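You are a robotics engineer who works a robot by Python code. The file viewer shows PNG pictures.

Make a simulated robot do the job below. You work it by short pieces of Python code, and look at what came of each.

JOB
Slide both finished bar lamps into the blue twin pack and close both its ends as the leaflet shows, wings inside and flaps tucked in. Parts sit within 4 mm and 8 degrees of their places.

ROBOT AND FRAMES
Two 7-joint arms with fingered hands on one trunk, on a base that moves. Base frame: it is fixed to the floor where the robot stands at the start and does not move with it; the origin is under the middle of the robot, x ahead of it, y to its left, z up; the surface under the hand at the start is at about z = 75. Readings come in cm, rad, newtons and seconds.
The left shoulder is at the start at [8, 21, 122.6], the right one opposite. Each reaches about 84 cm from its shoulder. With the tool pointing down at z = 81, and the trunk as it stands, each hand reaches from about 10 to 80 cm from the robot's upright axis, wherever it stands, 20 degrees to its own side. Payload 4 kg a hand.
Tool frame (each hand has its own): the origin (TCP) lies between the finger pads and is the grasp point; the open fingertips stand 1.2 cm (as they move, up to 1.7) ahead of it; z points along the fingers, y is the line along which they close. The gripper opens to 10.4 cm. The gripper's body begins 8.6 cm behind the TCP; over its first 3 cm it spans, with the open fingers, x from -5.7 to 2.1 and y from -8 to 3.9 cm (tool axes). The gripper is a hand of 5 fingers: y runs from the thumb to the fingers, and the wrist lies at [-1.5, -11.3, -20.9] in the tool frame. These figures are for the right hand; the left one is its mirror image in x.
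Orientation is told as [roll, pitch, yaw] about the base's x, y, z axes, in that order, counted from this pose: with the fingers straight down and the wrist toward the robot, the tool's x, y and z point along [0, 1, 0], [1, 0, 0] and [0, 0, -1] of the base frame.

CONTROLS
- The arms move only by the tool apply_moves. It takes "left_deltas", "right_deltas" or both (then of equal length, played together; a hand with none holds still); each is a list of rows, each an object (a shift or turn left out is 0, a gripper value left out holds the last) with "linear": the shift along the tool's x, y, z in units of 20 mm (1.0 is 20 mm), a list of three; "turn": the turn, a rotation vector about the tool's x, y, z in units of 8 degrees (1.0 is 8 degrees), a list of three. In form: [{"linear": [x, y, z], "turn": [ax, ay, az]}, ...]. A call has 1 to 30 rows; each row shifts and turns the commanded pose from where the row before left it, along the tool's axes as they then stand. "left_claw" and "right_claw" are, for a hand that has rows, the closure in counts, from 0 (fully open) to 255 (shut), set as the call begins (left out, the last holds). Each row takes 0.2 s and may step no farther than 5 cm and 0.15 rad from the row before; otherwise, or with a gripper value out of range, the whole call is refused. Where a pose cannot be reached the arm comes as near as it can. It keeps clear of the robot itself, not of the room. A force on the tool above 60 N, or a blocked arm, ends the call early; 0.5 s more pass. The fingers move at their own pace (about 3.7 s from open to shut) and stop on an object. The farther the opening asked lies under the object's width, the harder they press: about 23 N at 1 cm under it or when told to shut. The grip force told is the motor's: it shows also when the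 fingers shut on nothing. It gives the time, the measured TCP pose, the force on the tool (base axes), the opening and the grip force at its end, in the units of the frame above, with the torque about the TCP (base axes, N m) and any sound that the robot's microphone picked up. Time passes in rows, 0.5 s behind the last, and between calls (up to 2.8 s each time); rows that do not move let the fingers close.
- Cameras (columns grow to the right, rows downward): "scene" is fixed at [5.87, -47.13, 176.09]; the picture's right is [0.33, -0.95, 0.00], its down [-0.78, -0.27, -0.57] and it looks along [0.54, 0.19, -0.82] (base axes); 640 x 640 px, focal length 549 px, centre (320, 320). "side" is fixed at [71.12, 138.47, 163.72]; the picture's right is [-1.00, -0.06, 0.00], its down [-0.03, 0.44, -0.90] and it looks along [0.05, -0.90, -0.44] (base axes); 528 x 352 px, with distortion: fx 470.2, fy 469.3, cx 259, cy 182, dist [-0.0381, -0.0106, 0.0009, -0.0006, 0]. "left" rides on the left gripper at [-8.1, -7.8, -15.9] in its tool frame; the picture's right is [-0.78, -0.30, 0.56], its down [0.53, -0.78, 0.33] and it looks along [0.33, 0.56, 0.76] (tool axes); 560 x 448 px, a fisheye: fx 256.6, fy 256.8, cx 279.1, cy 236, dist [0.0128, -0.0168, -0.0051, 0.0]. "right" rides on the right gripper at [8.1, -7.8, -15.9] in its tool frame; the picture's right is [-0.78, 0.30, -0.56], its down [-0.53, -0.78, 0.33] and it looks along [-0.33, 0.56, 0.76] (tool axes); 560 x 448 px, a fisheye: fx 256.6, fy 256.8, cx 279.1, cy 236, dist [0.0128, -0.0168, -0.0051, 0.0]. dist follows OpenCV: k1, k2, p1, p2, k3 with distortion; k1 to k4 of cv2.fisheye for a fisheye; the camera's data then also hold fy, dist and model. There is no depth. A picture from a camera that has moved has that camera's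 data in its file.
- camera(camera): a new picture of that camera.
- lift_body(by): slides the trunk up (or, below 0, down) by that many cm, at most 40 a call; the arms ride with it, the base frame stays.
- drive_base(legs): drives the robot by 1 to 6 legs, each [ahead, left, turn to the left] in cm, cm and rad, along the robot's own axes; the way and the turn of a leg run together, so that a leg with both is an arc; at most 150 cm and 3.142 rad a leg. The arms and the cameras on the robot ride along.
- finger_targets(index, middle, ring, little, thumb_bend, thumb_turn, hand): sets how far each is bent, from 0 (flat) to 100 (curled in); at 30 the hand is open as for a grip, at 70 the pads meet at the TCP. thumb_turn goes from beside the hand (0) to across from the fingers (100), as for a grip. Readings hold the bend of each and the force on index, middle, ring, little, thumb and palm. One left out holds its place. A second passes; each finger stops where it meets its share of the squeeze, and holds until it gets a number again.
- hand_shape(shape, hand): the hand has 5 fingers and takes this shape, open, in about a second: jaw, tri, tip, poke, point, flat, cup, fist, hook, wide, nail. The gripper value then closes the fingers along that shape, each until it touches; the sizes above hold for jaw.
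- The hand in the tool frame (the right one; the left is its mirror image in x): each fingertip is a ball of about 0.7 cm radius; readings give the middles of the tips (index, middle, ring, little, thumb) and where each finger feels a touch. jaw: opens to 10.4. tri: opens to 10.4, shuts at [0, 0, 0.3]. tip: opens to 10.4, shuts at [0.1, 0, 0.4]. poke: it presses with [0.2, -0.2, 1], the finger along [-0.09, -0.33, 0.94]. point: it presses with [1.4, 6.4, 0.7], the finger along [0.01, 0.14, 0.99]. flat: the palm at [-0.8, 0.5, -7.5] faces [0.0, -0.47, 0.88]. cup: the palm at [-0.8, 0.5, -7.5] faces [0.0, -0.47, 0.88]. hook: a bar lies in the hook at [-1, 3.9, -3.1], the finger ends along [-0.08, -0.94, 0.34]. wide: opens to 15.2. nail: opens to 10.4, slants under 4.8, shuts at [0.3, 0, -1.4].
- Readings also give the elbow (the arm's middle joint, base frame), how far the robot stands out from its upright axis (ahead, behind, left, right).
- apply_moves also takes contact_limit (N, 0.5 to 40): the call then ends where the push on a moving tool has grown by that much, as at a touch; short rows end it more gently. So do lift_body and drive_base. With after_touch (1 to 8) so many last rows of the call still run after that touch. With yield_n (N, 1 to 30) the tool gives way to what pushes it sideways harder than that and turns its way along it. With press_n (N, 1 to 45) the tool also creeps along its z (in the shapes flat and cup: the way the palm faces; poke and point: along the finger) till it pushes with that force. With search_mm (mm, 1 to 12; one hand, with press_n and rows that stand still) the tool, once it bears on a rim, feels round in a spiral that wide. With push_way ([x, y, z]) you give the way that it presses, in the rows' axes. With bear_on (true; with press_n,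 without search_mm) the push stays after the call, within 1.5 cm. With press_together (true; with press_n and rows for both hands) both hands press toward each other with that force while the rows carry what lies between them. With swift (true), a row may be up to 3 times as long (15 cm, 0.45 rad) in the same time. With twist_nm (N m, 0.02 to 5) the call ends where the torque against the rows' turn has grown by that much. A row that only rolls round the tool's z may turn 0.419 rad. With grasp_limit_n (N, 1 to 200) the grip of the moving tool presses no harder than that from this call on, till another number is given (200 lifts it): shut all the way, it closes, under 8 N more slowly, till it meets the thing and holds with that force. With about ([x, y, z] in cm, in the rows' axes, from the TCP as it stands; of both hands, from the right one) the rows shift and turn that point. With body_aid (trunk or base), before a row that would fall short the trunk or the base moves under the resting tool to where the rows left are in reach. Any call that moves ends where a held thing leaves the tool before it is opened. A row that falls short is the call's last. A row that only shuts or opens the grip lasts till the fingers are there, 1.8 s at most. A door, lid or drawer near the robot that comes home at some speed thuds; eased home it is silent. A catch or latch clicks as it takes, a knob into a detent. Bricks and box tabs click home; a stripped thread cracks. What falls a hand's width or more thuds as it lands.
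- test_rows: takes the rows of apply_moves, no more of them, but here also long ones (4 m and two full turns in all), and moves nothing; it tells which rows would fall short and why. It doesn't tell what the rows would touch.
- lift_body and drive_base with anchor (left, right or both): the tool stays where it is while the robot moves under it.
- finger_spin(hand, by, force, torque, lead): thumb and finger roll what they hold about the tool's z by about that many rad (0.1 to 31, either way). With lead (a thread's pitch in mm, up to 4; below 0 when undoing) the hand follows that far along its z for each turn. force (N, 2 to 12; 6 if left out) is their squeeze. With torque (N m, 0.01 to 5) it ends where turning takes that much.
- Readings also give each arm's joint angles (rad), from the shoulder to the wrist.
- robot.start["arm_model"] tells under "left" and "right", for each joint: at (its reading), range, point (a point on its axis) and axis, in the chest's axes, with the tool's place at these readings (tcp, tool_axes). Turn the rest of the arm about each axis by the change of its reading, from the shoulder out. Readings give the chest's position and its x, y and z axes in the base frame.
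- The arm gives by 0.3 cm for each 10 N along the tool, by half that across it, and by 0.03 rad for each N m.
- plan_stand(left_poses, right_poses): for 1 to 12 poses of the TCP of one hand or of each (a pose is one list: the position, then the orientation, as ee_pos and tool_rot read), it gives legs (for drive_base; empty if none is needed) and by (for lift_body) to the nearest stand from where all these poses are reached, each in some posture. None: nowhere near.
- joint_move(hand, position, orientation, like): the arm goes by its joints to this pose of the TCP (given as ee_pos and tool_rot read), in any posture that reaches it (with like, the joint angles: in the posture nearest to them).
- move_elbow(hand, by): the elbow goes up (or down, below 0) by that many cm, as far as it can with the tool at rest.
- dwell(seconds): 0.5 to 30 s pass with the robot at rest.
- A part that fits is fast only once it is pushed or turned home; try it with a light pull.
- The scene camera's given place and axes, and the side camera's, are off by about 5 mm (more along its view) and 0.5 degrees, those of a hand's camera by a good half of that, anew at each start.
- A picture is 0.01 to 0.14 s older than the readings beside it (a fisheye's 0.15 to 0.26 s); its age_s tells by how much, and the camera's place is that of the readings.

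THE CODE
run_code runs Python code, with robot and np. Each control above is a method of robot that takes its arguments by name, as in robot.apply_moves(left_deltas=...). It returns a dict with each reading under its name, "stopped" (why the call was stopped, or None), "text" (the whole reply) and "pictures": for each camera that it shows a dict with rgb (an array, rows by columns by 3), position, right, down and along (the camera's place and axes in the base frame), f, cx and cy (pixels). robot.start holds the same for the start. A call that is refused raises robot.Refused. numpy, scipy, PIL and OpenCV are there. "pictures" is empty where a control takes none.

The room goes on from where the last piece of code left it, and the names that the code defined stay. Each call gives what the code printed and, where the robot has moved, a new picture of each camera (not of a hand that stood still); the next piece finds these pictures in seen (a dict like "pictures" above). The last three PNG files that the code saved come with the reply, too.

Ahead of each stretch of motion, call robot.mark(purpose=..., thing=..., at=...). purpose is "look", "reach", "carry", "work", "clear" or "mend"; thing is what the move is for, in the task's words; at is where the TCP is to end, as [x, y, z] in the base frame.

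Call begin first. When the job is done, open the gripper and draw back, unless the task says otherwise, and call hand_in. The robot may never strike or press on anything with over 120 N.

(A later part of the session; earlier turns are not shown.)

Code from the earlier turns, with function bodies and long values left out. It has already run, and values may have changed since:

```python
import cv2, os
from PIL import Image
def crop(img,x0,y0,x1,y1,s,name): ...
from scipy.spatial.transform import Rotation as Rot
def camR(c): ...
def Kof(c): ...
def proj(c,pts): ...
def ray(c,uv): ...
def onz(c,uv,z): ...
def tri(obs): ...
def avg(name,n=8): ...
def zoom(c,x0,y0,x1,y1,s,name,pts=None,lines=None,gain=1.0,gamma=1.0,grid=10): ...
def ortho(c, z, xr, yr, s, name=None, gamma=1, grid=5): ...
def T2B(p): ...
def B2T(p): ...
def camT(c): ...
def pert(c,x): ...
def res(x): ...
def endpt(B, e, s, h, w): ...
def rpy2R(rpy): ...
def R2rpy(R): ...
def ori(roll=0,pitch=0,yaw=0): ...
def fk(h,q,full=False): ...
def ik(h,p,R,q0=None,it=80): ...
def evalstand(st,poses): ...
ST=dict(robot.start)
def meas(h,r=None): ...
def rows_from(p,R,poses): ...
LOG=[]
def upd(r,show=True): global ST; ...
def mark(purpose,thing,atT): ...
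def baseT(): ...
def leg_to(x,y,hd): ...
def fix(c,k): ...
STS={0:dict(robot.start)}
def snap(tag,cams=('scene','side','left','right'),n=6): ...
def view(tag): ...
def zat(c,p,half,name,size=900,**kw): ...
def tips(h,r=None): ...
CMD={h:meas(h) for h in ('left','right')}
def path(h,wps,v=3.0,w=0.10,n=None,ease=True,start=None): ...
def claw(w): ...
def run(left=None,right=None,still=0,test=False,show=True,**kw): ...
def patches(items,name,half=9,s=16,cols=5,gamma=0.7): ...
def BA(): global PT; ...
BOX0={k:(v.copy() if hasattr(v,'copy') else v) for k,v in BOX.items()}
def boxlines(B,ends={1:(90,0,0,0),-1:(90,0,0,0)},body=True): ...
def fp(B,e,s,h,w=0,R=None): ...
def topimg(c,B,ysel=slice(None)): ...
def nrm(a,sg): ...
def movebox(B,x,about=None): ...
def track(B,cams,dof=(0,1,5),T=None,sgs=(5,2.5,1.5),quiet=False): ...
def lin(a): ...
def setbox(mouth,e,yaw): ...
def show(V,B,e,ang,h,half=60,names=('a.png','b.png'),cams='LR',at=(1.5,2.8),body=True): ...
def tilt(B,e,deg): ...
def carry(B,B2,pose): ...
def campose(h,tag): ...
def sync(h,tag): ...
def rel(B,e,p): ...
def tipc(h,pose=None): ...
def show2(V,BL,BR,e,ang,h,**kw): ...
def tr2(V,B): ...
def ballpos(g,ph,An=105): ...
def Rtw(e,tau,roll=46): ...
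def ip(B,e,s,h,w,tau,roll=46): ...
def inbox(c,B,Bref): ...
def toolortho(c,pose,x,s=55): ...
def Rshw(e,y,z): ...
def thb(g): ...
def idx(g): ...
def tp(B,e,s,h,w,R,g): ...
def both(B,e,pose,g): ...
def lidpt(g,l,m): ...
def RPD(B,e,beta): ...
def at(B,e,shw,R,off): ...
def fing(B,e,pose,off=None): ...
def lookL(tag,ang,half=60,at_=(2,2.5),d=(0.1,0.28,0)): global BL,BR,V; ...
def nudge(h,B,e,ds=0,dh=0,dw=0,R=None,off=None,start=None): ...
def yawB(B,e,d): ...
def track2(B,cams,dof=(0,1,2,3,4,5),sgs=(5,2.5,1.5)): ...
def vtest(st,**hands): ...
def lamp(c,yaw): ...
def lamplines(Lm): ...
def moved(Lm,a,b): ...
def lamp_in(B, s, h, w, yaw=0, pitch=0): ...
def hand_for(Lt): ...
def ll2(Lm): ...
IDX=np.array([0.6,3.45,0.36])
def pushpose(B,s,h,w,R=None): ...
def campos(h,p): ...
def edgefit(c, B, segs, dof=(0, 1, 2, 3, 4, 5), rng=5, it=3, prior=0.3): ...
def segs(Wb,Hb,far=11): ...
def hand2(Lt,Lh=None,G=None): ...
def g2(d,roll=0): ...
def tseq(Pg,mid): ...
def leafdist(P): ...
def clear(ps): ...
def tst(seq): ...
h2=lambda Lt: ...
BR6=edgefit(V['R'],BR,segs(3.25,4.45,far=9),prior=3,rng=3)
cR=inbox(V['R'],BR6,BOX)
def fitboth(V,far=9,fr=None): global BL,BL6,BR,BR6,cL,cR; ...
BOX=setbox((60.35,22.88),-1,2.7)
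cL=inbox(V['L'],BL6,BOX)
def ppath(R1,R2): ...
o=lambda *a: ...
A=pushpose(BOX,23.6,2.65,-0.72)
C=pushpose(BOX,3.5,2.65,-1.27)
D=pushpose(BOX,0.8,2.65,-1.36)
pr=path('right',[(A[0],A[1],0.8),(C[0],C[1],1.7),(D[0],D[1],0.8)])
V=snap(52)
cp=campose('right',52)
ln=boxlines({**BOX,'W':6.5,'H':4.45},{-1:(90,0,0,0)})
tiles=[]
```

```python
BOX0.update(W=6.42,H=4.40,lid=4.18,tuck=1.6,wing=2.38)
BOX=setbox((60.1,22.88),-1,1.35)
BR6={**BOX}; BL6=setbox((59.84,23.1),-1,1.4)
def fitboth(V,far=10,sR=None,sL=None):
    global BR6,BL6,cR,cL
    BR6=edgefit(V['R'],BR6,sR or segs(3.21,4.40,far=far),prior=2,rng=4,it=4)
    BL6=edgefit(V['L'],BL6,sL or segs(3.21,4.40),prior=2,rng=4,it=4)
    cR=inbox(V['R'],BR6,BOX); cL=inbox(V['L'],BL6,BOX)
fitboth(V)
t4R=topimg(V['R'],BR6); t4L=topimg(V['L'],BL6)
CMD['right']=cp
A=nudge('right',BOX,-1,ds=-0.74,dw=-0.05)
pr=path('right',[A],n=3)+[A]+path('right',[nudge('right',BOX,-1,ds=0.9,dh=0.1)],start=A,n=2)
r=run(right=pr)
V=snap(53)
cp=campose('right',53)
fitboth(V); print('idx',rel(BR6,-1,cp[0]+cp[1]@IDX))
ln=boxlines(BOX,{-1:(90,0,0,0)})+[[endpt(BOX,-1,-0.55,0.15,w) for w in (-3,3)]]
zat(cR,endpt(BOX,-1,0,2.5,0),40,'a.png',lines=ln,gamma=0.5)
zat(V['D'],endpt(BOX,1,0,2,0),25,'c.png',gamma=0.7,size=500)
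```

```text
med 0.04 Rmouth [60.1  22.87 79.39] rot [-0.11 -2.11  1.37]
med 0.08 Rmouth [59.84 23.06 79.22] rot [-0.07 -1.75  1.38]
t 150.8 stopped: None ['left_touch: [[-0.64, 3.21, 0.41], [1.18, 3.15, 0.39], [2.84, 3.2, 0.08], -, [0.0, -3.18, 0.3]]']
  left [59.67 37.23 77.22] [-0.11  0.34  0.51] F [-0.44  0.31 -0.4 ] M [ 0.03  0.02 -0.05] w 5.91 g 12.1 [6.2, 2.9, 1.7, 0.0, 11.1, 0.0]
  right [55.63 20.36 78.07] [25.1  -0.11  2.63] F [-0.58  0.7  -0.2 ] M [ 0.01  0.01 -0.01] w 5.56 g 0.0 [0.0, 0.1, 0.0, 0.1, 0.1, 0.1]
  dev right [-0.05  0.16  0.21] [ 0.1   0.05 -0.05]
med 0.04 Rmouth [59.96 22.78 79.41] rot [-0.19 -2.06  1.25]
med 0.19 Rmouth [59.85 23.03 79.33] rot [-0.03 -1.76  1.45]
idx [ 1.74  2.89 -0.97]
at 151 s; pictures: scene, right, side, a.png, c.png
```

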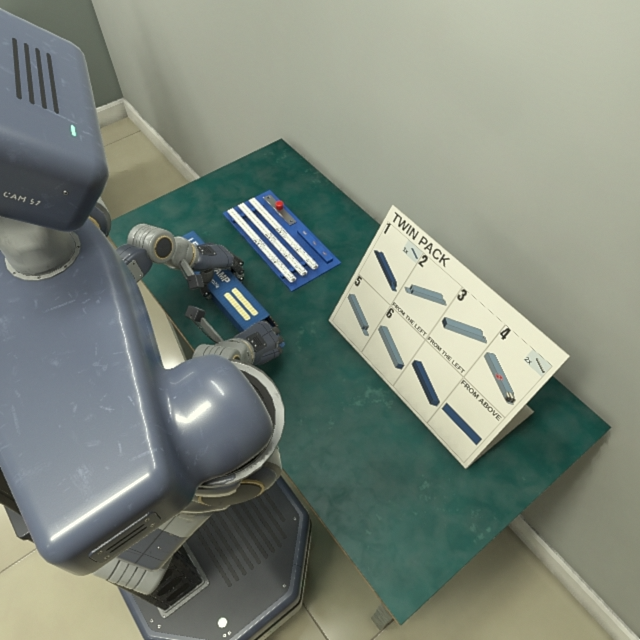

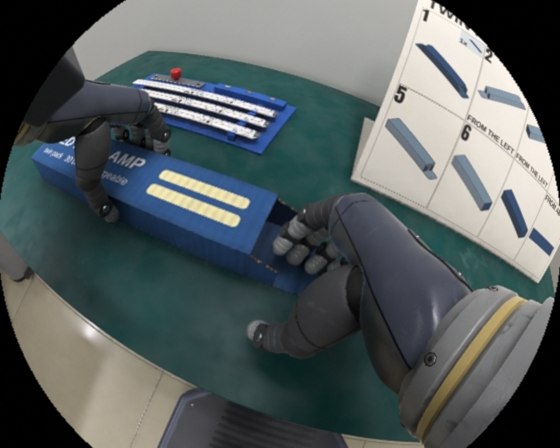

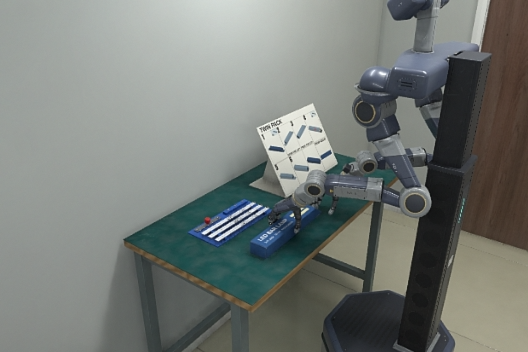

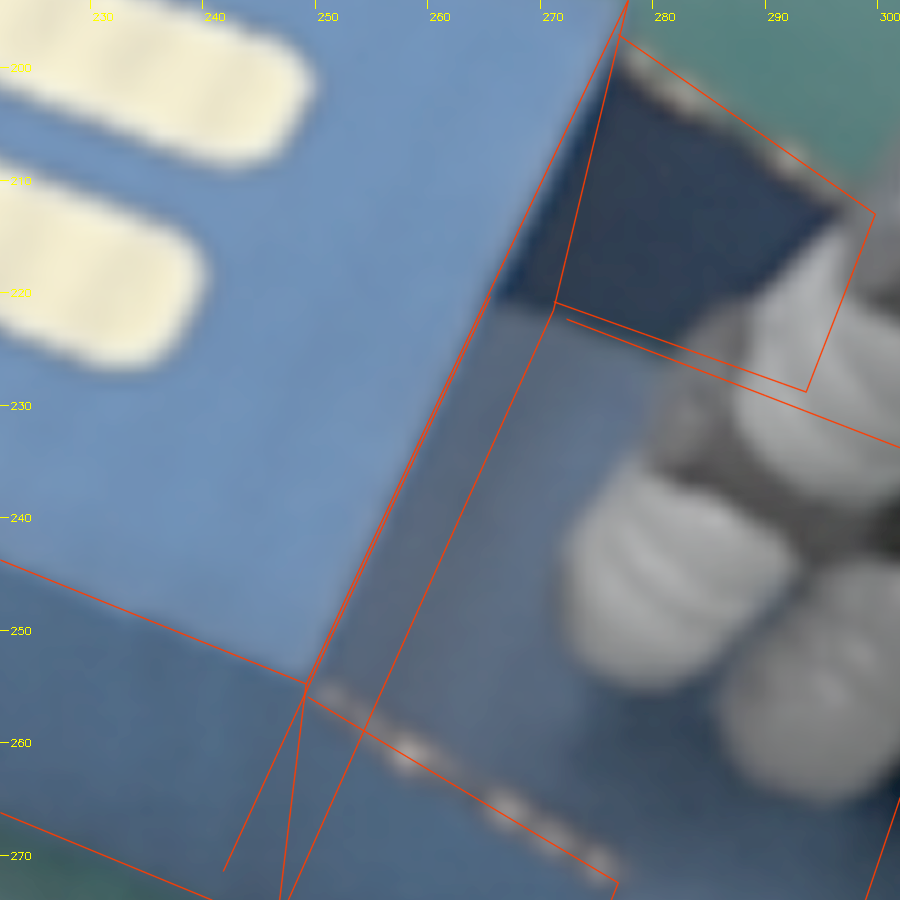

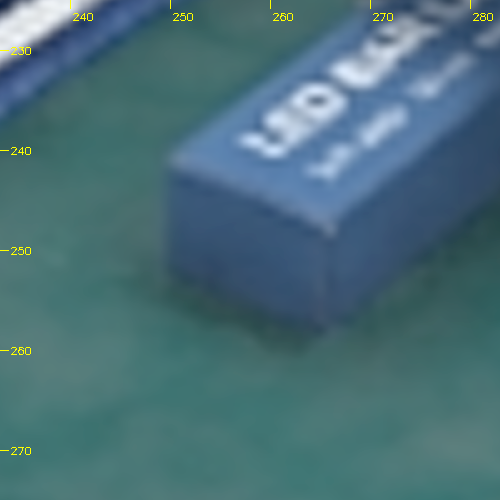

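```python
CMD['right']=cp
BOX=setbox((60.03,22.83),-1,1.3)
RWr=BOX['R']@ori(31,0,-4)
def pin(s,h,w=0,R=None,B=None):
    R=RWr if R is None else R
    return (endpt(B or BOX,-1,s,h,w)-R@np.array([0.3,0,0.34]),R)
A=pin(4.0,2.8,-3.6,BOX['R']@ori(28,0,0)); B_=pin(4.2,2.65,-1.5); C=pin(3.7,2.6,0)
pr=path('right',[A,B_,C],v=1.1)
for i,a in enumerate(pr):
    g=min(8.8,5.5+2.8*0.2*(i+1)); print(rel(BOX,-1,a[0]+a[1]@[0.6,0.7+g/2,0.36]),rel(BOX,-1,a[0]+a[1]@[-2.75,0.7+g/2,0.05]),rel(BOX,-1,a[0]+a[1]@[0,-0.7-g/2,0.3]))
mark('reach','wings',C[0])
r=run(right=pr,right_claw=claw(8.8),still=1)
V=snap(54)
cp=campose('right',54)
fitboth(V); print([rel(BR6,-1,cp[0]+cp[1]@t) for t in ST['right_fingertips']])
L1=lamp_in(BOX,-0.65-30.45,0.15,1.45); L2i=lamp_in(BOX,-0.65-30.45,0.15,-1.45)
ln=boxlines(BOX,{-1:(90,0,0,0)})+lamplines(L1)[1:2]+lamplines(L2i)[1:2]
zat(cR,endpt(BOX,-1,0,2.5,0),42,'a.png',lines=ln,gamma=0.5)
zat(cR,endpt(BOX,-1,0,2.5,0),42,'b.png',gamma=0.5,gain=1.4)
```

```text
[ 2.33  2.88 -0.63] [ 5.48  1.71 -0.55] [ 3.06  2.66 -8.07]
[3.3  2.91 0.  ] [6.43 1.67 0.04] [ 3.96  2.69 -8.01]
[3.8  2.92 0.91] [6.9  1.6  0.89] [ 4.29  2.69 -7.67]
[4.13 2.85 2.27] [7.17 1.42 2.11] [ 4.2   2.59 -6.89]
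[4.25 2.77 3.63] [7.28 1.32 3.42] [ 4.12  2.52 -6.08]
[3.99 2.74 4.72] [7.01 1.28 4.51] [ 3.82  2.49 -5.49]
[3.79 2.74 5.11] [6.81 1.28 4.89] [ 3.62  2.48 -5.11]
t 152.7 stopped: None ['left_touch: [[-0.62, 3.33, 0.44], [1.11, 3.22, 0.39], [2.75, 3.22, -0.05], -, [-0.06, -3.18, 0.31]]']
  left [59.69 37.2  77.22] [-0.17  0.29  0.4 ] F [ 0.45  0.41 -0.1 ] M [-0.01 -0.03 -0.08] w 5.89 g 12.0 [5.6, 3.1, 1.6, 0.1, 10.5, 0.0]
  right [59.98 18.7  77.75] [31.4   0.06 -2.64] F [-0.16  0.97 -0.5 ] M [-0.01  0.01 -0.03] w 8.93 g 0.1 [0.1, 0.0, 0.0, 0.0, 0.0, 0.0]
  dev right [-0.11 -0.   -0.01] [0.4  0.04 0.06]
med 0.17 Rmouth [59.99 22.64 79.48] rot [-0.31 -1.86  1.58]
med 0.19 Rmouth [59.98 23.05 79.29] rot [-0.07 -1.81  1.71]
[array([3.66, 2.38, 4.94]), array([5.09, 1.48, 4.81]), array([6.57, 0.9 , 4.79]), array([8.66, 1.5 , 4.33]), array([ 3.5 ,  2.44, -5.39])]
at 153 s; pictures: scene, right, side, a.png, b.png
```

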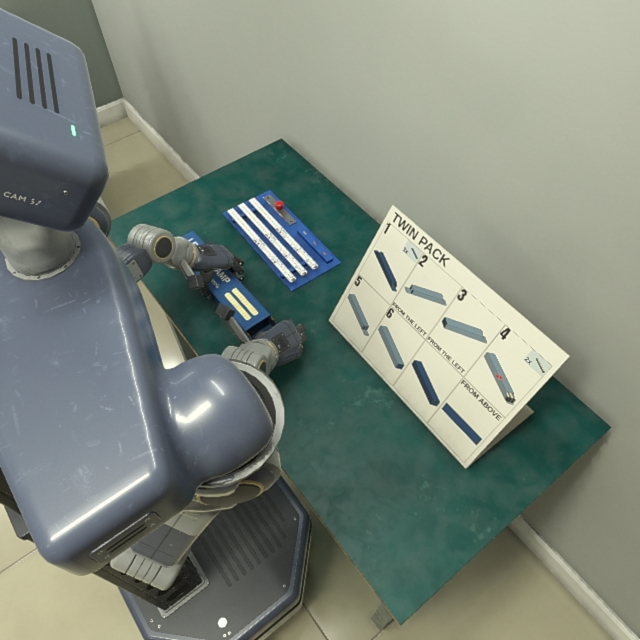

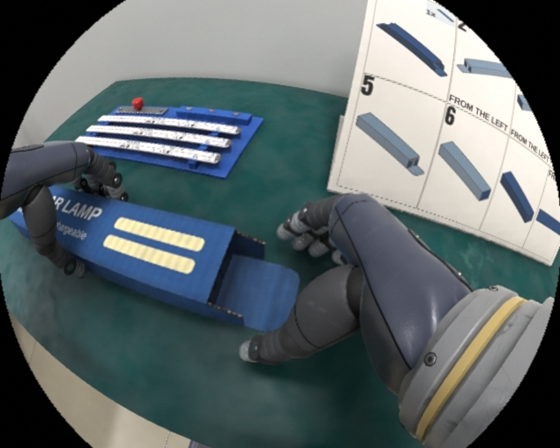

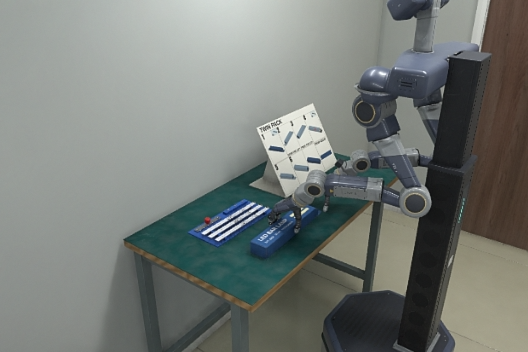

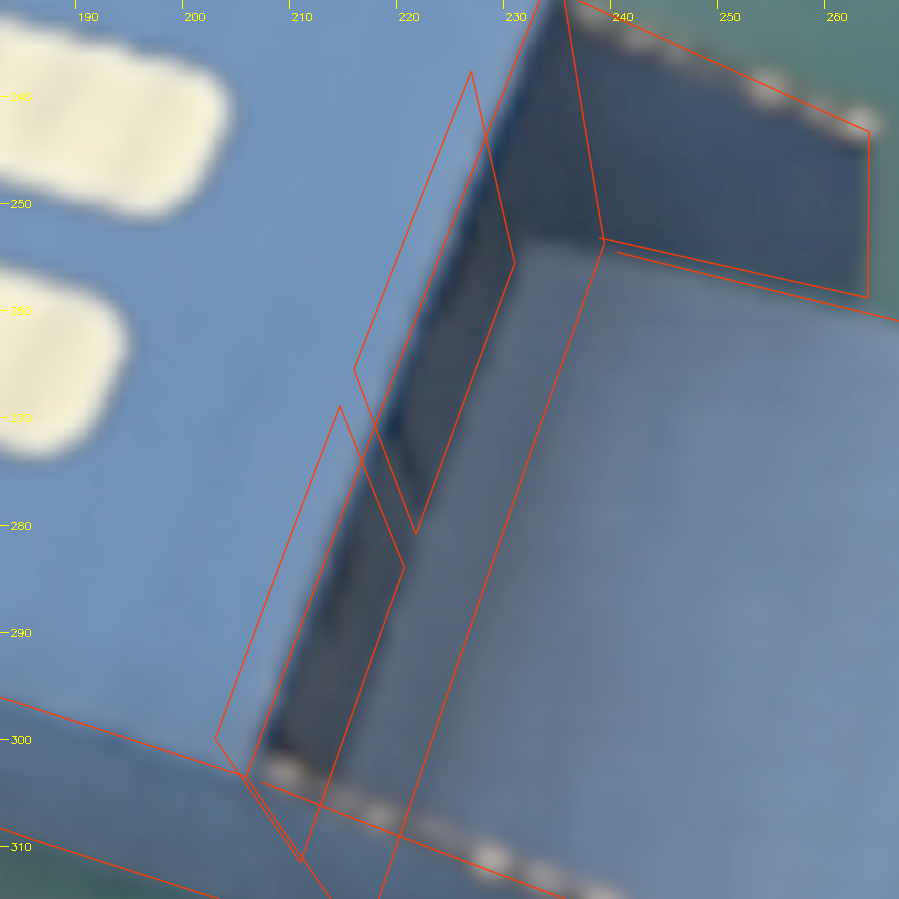

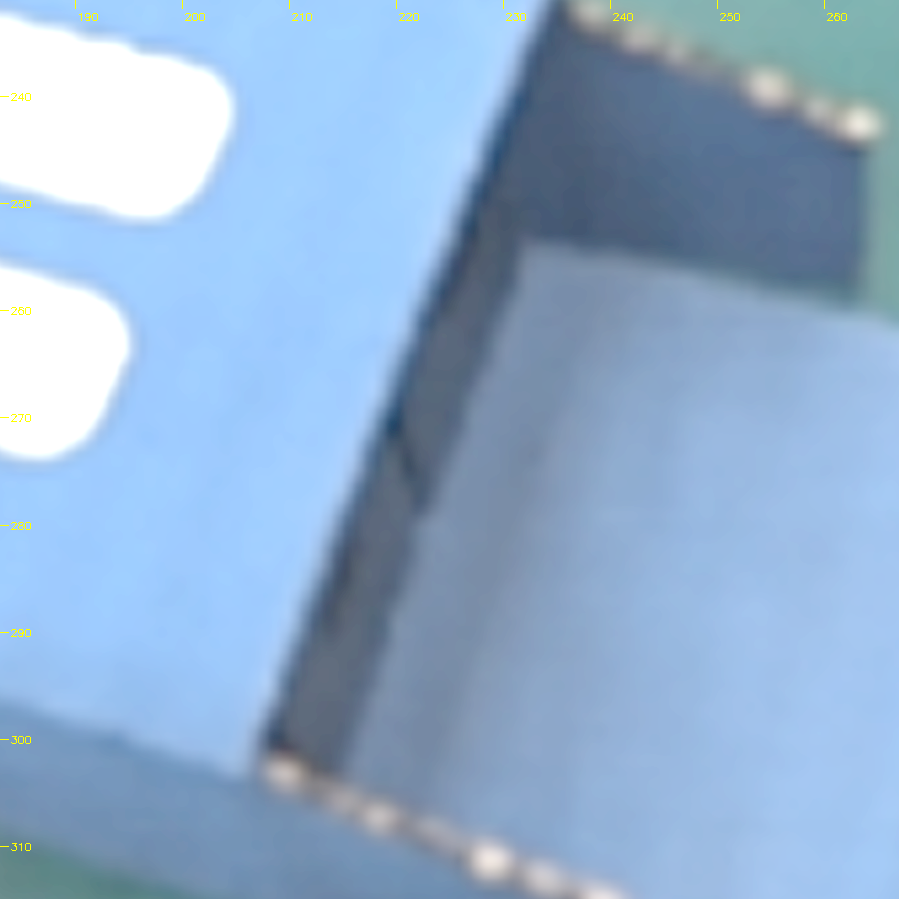

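```python
def leafimg(c,u0,u1,v0,v1,s):
    # u along -Y' from the left edge, v up the panel
    us=np.arange(u0,u1,1/s); vs=np.arange(v1,v0,-1/s); Vv,U=np.meshgrid(vs,us,indexing='ij')
    d=np.array([14.9,0,26.7]); d/=np.linalg.norm(d)
    P=np.array([74,16.6,75.0])+U[...,None]*np.array([0,-1,0])+Vv[...,None]*d
    uv=proj(c,P).astype(np.float32); return np.clip(cv2.remap(c['rgb'].astype(np.float32),uv[...,0],uv[...,1],cv2.INTER_LANCZOS4),0,255).astype(np.uint8)
ims=[leafimg(view(t)[k],33,40,11,18,100) for t,k in ((44,'R'),(45,'R'))]
Image.fromarray(np.hstack(ims)).save('a.png')
for uv in ((231.5,256),(222.8,279.3),(221.8,280.5),(215.5,302.5)): print(rel(BOX,-1,onz(cR,uv,75.17)))
```

```text
[-0.59  0.15  2.72]
[-0.61  0.15  0.31]
[-0.66  0.15  0.18]
[-0.54  0.15 -1.89]
at 153 s; pictures: a.png
```

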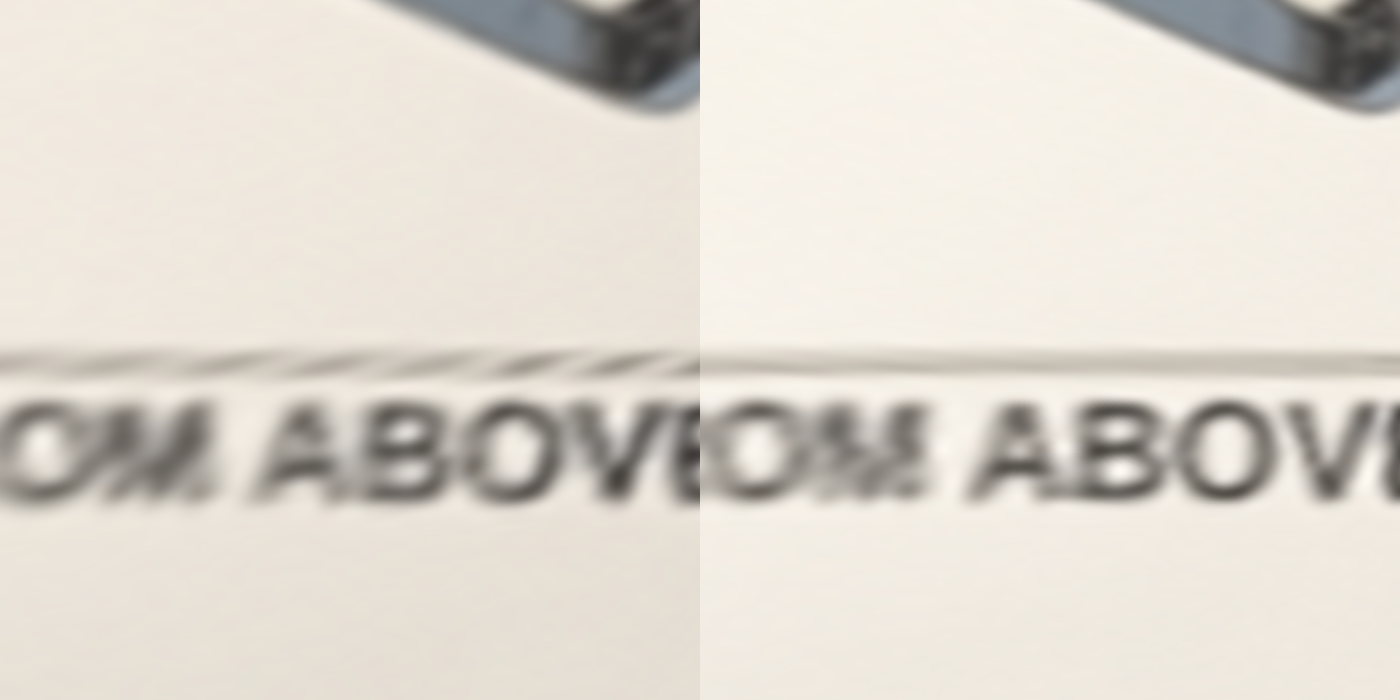

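```python
ims=[leafimg(view(t)[k],36,41.5,16,21.5,100) for t,k in ((44,'R'),(45,'R'),(54,'S'))]
Image.fromarray(np.hstack(ims)).save('a.png')
```

```text
at 153 s; pictures: a.png
```

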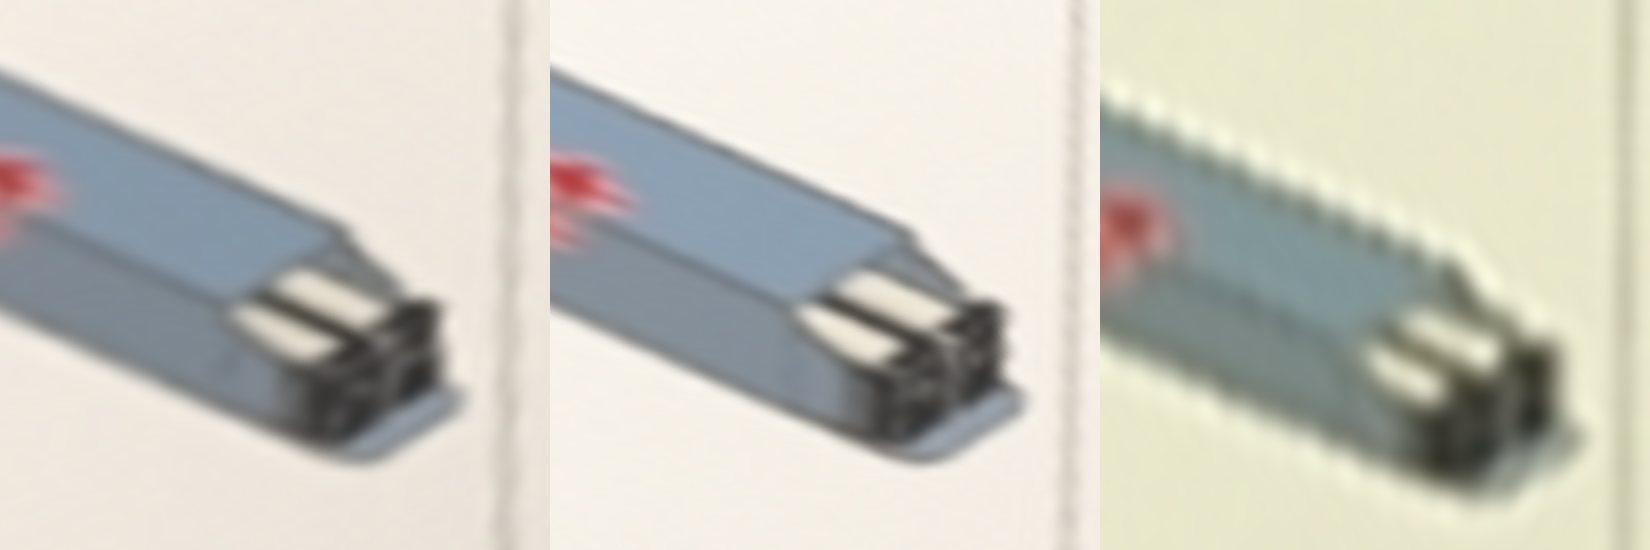

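```python
CMD['right']=cp
BOX=setbox((60.02,22.68),-1,1.55)
ss=[3.0,2.2,1.75,1.68,1.68,1.7,1.72,1.7,1.66,1.56,1.4,1.15,0.9,0.7,0.56]
pr=[]
for k,s in enumerate(ss):
    f=min(1,(k+1)/3); yw=-4-4*np.clip((k-6)/7,0,1)
    pr.append(pin(s,2.6+0.2*f,0.0,BOX['R']@ori(31,0,yw)))
print(np.linalg.norm(campos('left',meas('left'))-campos('right',pr[-1])),tst(pr))
mark('work','wings',pr[-1][0])
r=run(right=pr,right_claw=claw(1.6),grasp_limit_n=10,still=2)
V=snap(55)
cp=campose('right',55)
fitboth(V); print([rel(BR6,-1,cp[0]+cp[1]@t) for t in ST['right_fingertips']])
ln=boxlines(BOX,{-1:(90,0,95,95)})
zat(cR,endpt(BOX,-1,1,2.5,0),55,'a.png',lines=ln,gamma=0.55)
zat(cL,endpt(BOX,-1,1,3,0),55,'b.png',lines=ln,gamma=0.7)
```

```text
8.183105249887726 every row is in reach
t 156.5 stopped: None ['left_touch: [[-0.67, 3.33, 0.41], [1.15, 3.16, 0.4], [2.78, 3.19, -0.01], -, [-0.05, -3.25, 0.35]]', 'right_touch: [[0.85, 1.28, 1.2], -, -, -, [0.31, -1.77, 1.07]]']
  left [59.69 37.23 77.22] [-0.11  0.29  0.45] F [-0.33  1.22  0.3 ] M [0.   0.01 0.  ] w 5.85 g 11.9 [6.4, 2.6, 1.6, 0.0, 10.8, 0.1]
  right [60.08 21.72 77.97] [30.54  0.   -6.36] F [ 0.63 -1.5   0.9 ] M [0.   0.01 0.  ] w 1.77 g 2.6 [0.5, 0.1, 0.0, 0.0, 0.6, 0.0]
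  dev right [0.1  0.03 0.01] [-0.46  0.05  0.09]
med 0.14 Rmouth [59.96 22.71 79.5 ] rot [-0.27 -1.88  1.77]
med 0.19 Rmouth [60.02 23.1  79.3 ] rot [-0.12 -1.79  1.8 ]
[array([0.54, 2.66, 1.38]), array([1.98, 1.9 , 1.14]), array([3.53, 1.33, 1.18]), array([5.55, 1.58, 1.06]), array([ 0.73,  2.63, -1.43])]
at 157 s; pictures: scene, right, side, a.png, b.png
```

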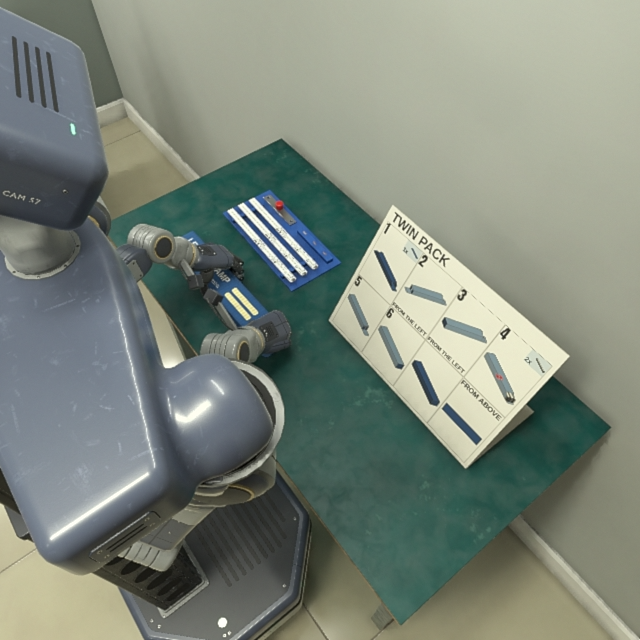

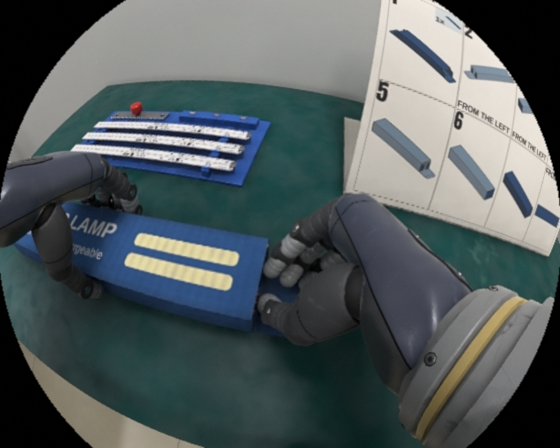

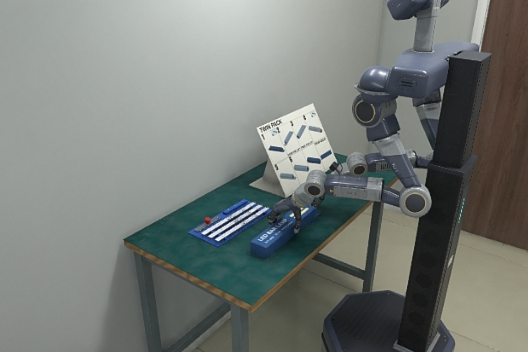

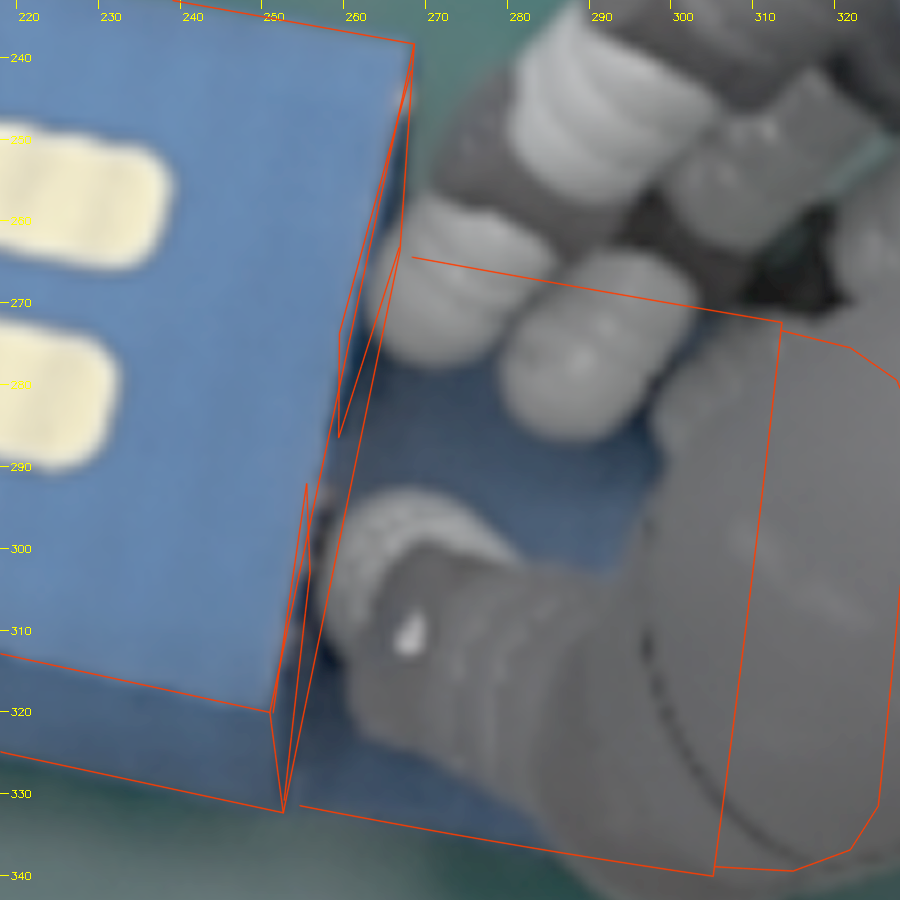

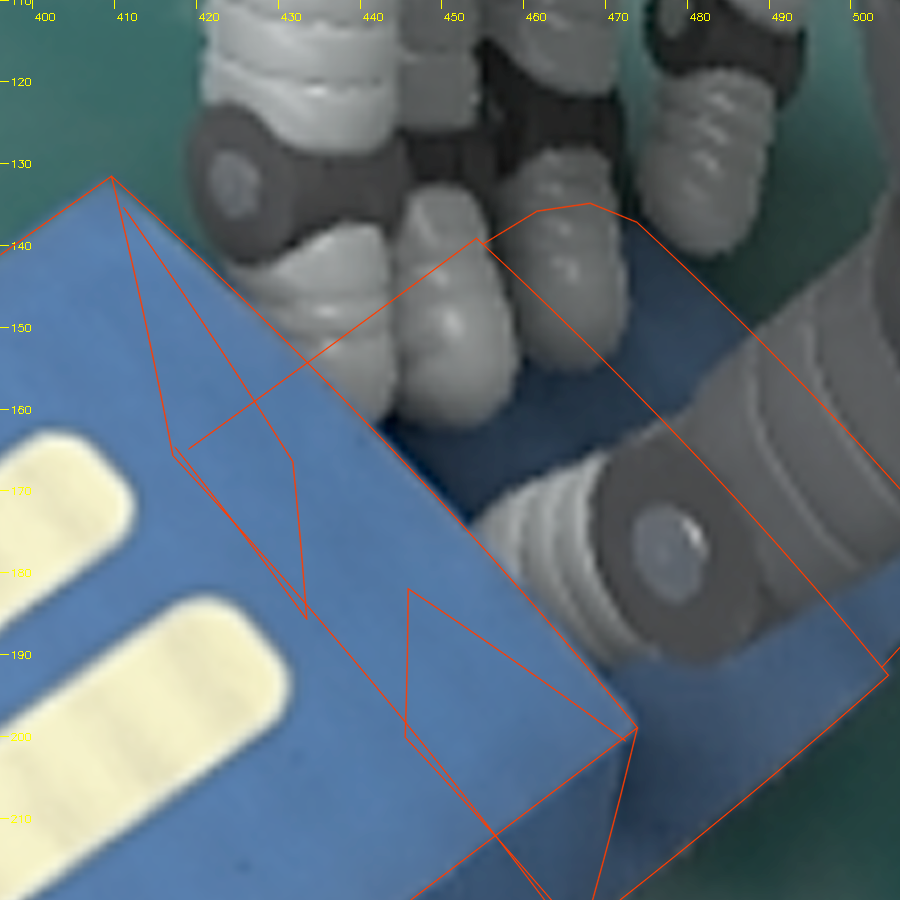

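```python
CMD['right']=cp
BOX=setbox((60.0,22.72),-1,1.7)
lp=np.mean([meas('left',LOG[-i])[0] for i in range(1,8)],0); lR=Rot.from_matrix(np.array([meas('left',LOG[-i])[1] for i in range(1,8)])).mean().as_matrix()
LH0=(lp,lR); CMD['left']=LH0
def TB(t): return tilt(BOX,-1,t)
def LT(t): return carry(BOX,TB(t),LH0)
def TIPS(g): return np.array([[0.6,0.68+g/2,0.37],[-1.07,0.72+g/2,0.4],[-2.75,0.72+g/2,0.05],[-4.25,0.9+g/2,-1.25],[0,-0.75-g/2,0.3]])
def thp(B,s,h,w,beta,g):
    R=RPD(B,-1,beta); return (endpt(B,-1,s,h,w)-R@TIPS(g)[4],R)
def fip(B,s,h,beta,g,w=0):
    R=RPD(B,-1,beta); return (endpt(B,-1,s,h,w)-R@(TIPS(g)[0]+TIPS(g)[2])/2,R)
def slerp(A,B,f): return Rot.from_rotvec(Rot.from_matrix(B@A.T).as_rotvec()*f).as_matrix()@A
E=thp(TB(4.5),7.4,-1.2,-0.6,38,7.6)
wps=[(nudge('right',BOX,-1,ds=2.6,dh=0.7)[0],slerp(cp[1],E[1],0.04),1.2),(endpt(BOX,-1,6.6,6.2,-0.3),slerp(cp[1],E[1],0.45)),(endpt(BOX,-1,6.2,6.2,-0.5),slerp(cp[1],E[1],0.85)),E]
pr=path('right',wps,v=1.2,w=0.115)
n=len(pr); ts=[4.5*(0.5-0.5*np.cos(np.pi*np.clip((k-3)/(n-6),0,1))) for k in range(n)]
pl=[LT(t) for t in ts]
for k,(a,t) in enumerate(zip(pr,ts)):
    g=min(7.6,1.7+0.56*(k+1)); P=a[0]+TIPS(g)@a[1].T
    print('%.1f'%t,[rel(TB(t),-1,P[i]).round(1).tolist() for i in (0,2,3,4)],'zmin %.1f'%(P[:,2].min()-75),'wr %.1f'%((a[0]+a[1]@[-1.5,-11.3,-20.9])[2]-75))
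run(left=pl,right=pr,test=True)
```

```text
0.0 [[1.1, 3.0, 1.9], [4.1, 1.5, 1.5], [6.1, 1.9, 1.4], [1.2, 2.7, -1.8]] zmin 1.6 wr 20.2
0.0 [[2.2, 3.3, 2.2], [5.2, 1.8, 1.9], [7.2, 2.2, 1.8], [2.2, 2.9, -2.1]] zmin 1.8 wr 20.2
0.0 [[3.1, 3.7, 2.4], [6.2, 2.2, 2.3], [8.1, 2.5, 2.3], [3.3, 3.2, -2.4]] zmin 2.2 wr 20.2
0.0 [[3.7, 4.2, 2.6], [6.8, 2.7, 2.7], [8.7, 3.1, 2.8], [4.1, 3.5, -2.7]] zmin 2.7 wr 20.1
0.1 [[4.2, 4.9, 2.8], [7.2, 3.4, 3.2], [9.2, 3.7, 3.4], [5.0, 3.8, -3.0]] zmin 3.5 wr 19.7
0.3 [[4.5, 5.6, 2.9], [7.5, 4.1, 3.7], [9.4, 4.4, 4.0], [6.0, 4.0, -3.3]] zmin 4.2 wr 19.2
0.7 [[4.7, 6.3, 2.9], [7.5, 4.8, 4.1], [9.4, 5.1, 4.6], [6.8, 3.9, -3.5]] zmin 4.4 wr 18.5
1.1 [[4.7, 6.7, 2.8], [7.3, 5.3, 4.4], [9.1, 5.6, 5.1], [7.6, 3.6, -3.6]] zmin 4.4 wr 17.7
1.7 [[4.5, 6.9, 2.6], [6.9, 5.6, 4.6], [8.7, 5.9, 5.5], [8.2, 3.0, -3.6]] zmin 4.2 wr 16.8
2.2 [[4.2, 6.9, 2.5], [6.4, 5.7, 4.7], [8.1, 6.1, 5.7], [8.6, 2.2, -3.5]] zmin 3.8 wr 15.9
2.8 [[4.0, 6.9, 2.1], [5.9, 5.8, 4.6], [7.5, 6.2, 5.8], [8.9, 1.5, -3.3]] zmin 3.5 wr 15.1
3.4 [[3.9, 6.7, 1.6], [5.5, 5.8, 4.4], [7.0, 6.3, 5.6], [9.1, 0.9, -2.9]] zmin 3.3 wr 14.3
3.8 [[3.7, 6.6, 1.1], [5.1, 5.9, 4.1], [6.5, 6.4, 5.4], [9.1, 0.4, -2.5]] zmin 3.1 wr 13.7
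4.2 [[3.6, 6.5, 0.6], [4.7, 6.0, 3.7], [6.0, 6.6, 5.1], [9.2, -0.0, -2.1]] zmin 2.9 wr 13.1
4.4 [[3.4, 6.5, 0.1], [4.3, 6.2, 3.3], [5.5, 6.9, 4.7], [9.1, -0.3, -1.6]] zmin 2.8 wr 12.6
4.5 [[2.9, 6.3, -0.5], [3.5, 6.3, 2.8], [4.6, 7.1, 4.3], [8.6, -0.6, -1.2]] zmin 2.5 wr 12.1
4.5 [[2.2, 6.0, -1.0], [2.5, 6.2, 2.4], [3.5, 7.1, 3.9], [7.8, -1.0, -0.8]] zmin 2.1 wr 11.5
4.5 [[1.8, 5.9, -1.2], [2.0, 6.1, 2.1], [2.9, 7.0, 3.6], [7.4, -1.2, -0.6]] zmin 1.9 wr 11.2
18 rows every row is in reach
at 157 s; pictures: scene, side
```

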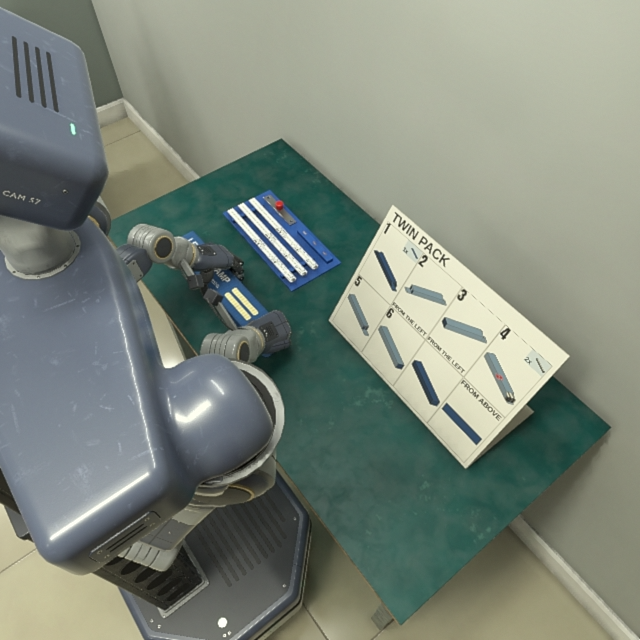

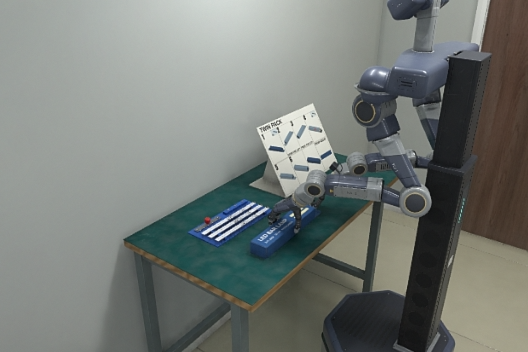

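```python
mark('reach','flap',E[0])
r=run(left=pl,right=pr,right_claw=claw(7.6),still=1)
def look(tag,B,ang,half=60,at=(2.8,1.5),init=True):
    global V,cp,BR6,BL6,cR,cL
    V=snap(tag); cp=campose('right',tag)
    BR6=track2(B,[(V['R'],-15,-4,t4R)],dof=(0,1,2,3,4,5))
    BL6=track2(movebox(B,np.r_[0,0.3,-0.15,0,0,0]),[(V['L'],-15,-4,t4L)],dof=(0,1,2,3,4,5))
    cR=inbox(V['R'],BR6,BOX); cL=inbox(V['L'],BL6,BOX)
    T=np.array([rel(BR6,-1,cp[0]+cp[1]@t) for t in ST['right_fingertips']]); print('tips(R fit)',T.round(2).tolist())
    print('tips(model)',[rel(B,-1,cp[0]+cp[1]@t).round(2).tolist() for t in ST['right_fingertips']])
    ln=boxlines(BOX,{-1:ang}); P=[endpt(BOX,-1,*t) for t in T]
    zat(cR,endpt(BOX,-1,*at,0),half,'a.png',lines=ln,gamma=0.55,pts=P)
    zat(cL,endpt(BOX,-1,at[0],at[1]+1,0),half,'b.png',lines=ln,gamma=0.7,pts=P)
look(56,TB(4.5),(90,0,50,50))
print(ST['right_joint angles'],B2T(ST['right_elbow']))
```

```text
t 160.6 stopped: None ['left_touch: [[-0.55, 3.31, 0.41], [1.07, 3.2, 0.34], [2.85, 3.19, 0.01], -, [0.1, -3.16, 0.33]]']
  left [59.75 37.43 78.71] [-4.64  0.11  0.51] F [ 0.89 -0.25 -3.1 ] M [0. 0. 0.] w 5.85 g 11.7 [6.5, 2.6, 1.6, 0.0, 10.7, 0.0]
  right [59.56 18.44 80.67] [  0.11 -47.78  91.61] F [ 0.47  0.19 -0.2 ] M [-0.03 -0.02  0.  ] w 7.51 g 0.1 [0.0, 0.1, 0.0, 0.0, 0.0, 0.0]
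  dev left [ 0.06 -0.01  0.17] [ 0.06 -0.1   0.  ]
  dev right [0.02 0.26 0.24] [ 0.28  0.09 -0.  ]
rms 0.59 Lmouth [59.5  54.49 79.73] Rmouth [60.23 23.18 81.97] rot [-4.07 -2.46  1.42]
rms 0.01 Lmouth [59.11 54.73 79.47] Rmouth [60.18 23.44 81.91] rot [-4.44 -1.89  2.04]
tips(R fit) [[1.57, 5.82, -1.06], [1.57, 5.7, 0.72], [1.74, 5.98, 2.38], [2.87, 6.72, 3.86], [7.23, -1.36, -0.69]]
tips(model) [[1.57, 5.86, -0.88], [1.58, 5.82, 0.9], [1.77, 6.17, 2.55], [2.91, 6.96, 3.99], [7.19, -1.33, -0.25]]
[-1.141, -0.01, 0.773, 1.3, 1.581, -1.225, -1.834] [ 34.25 -15.12  92.44]
at 161 s; pictures: scene, right, left, side, a.png, b.png
```

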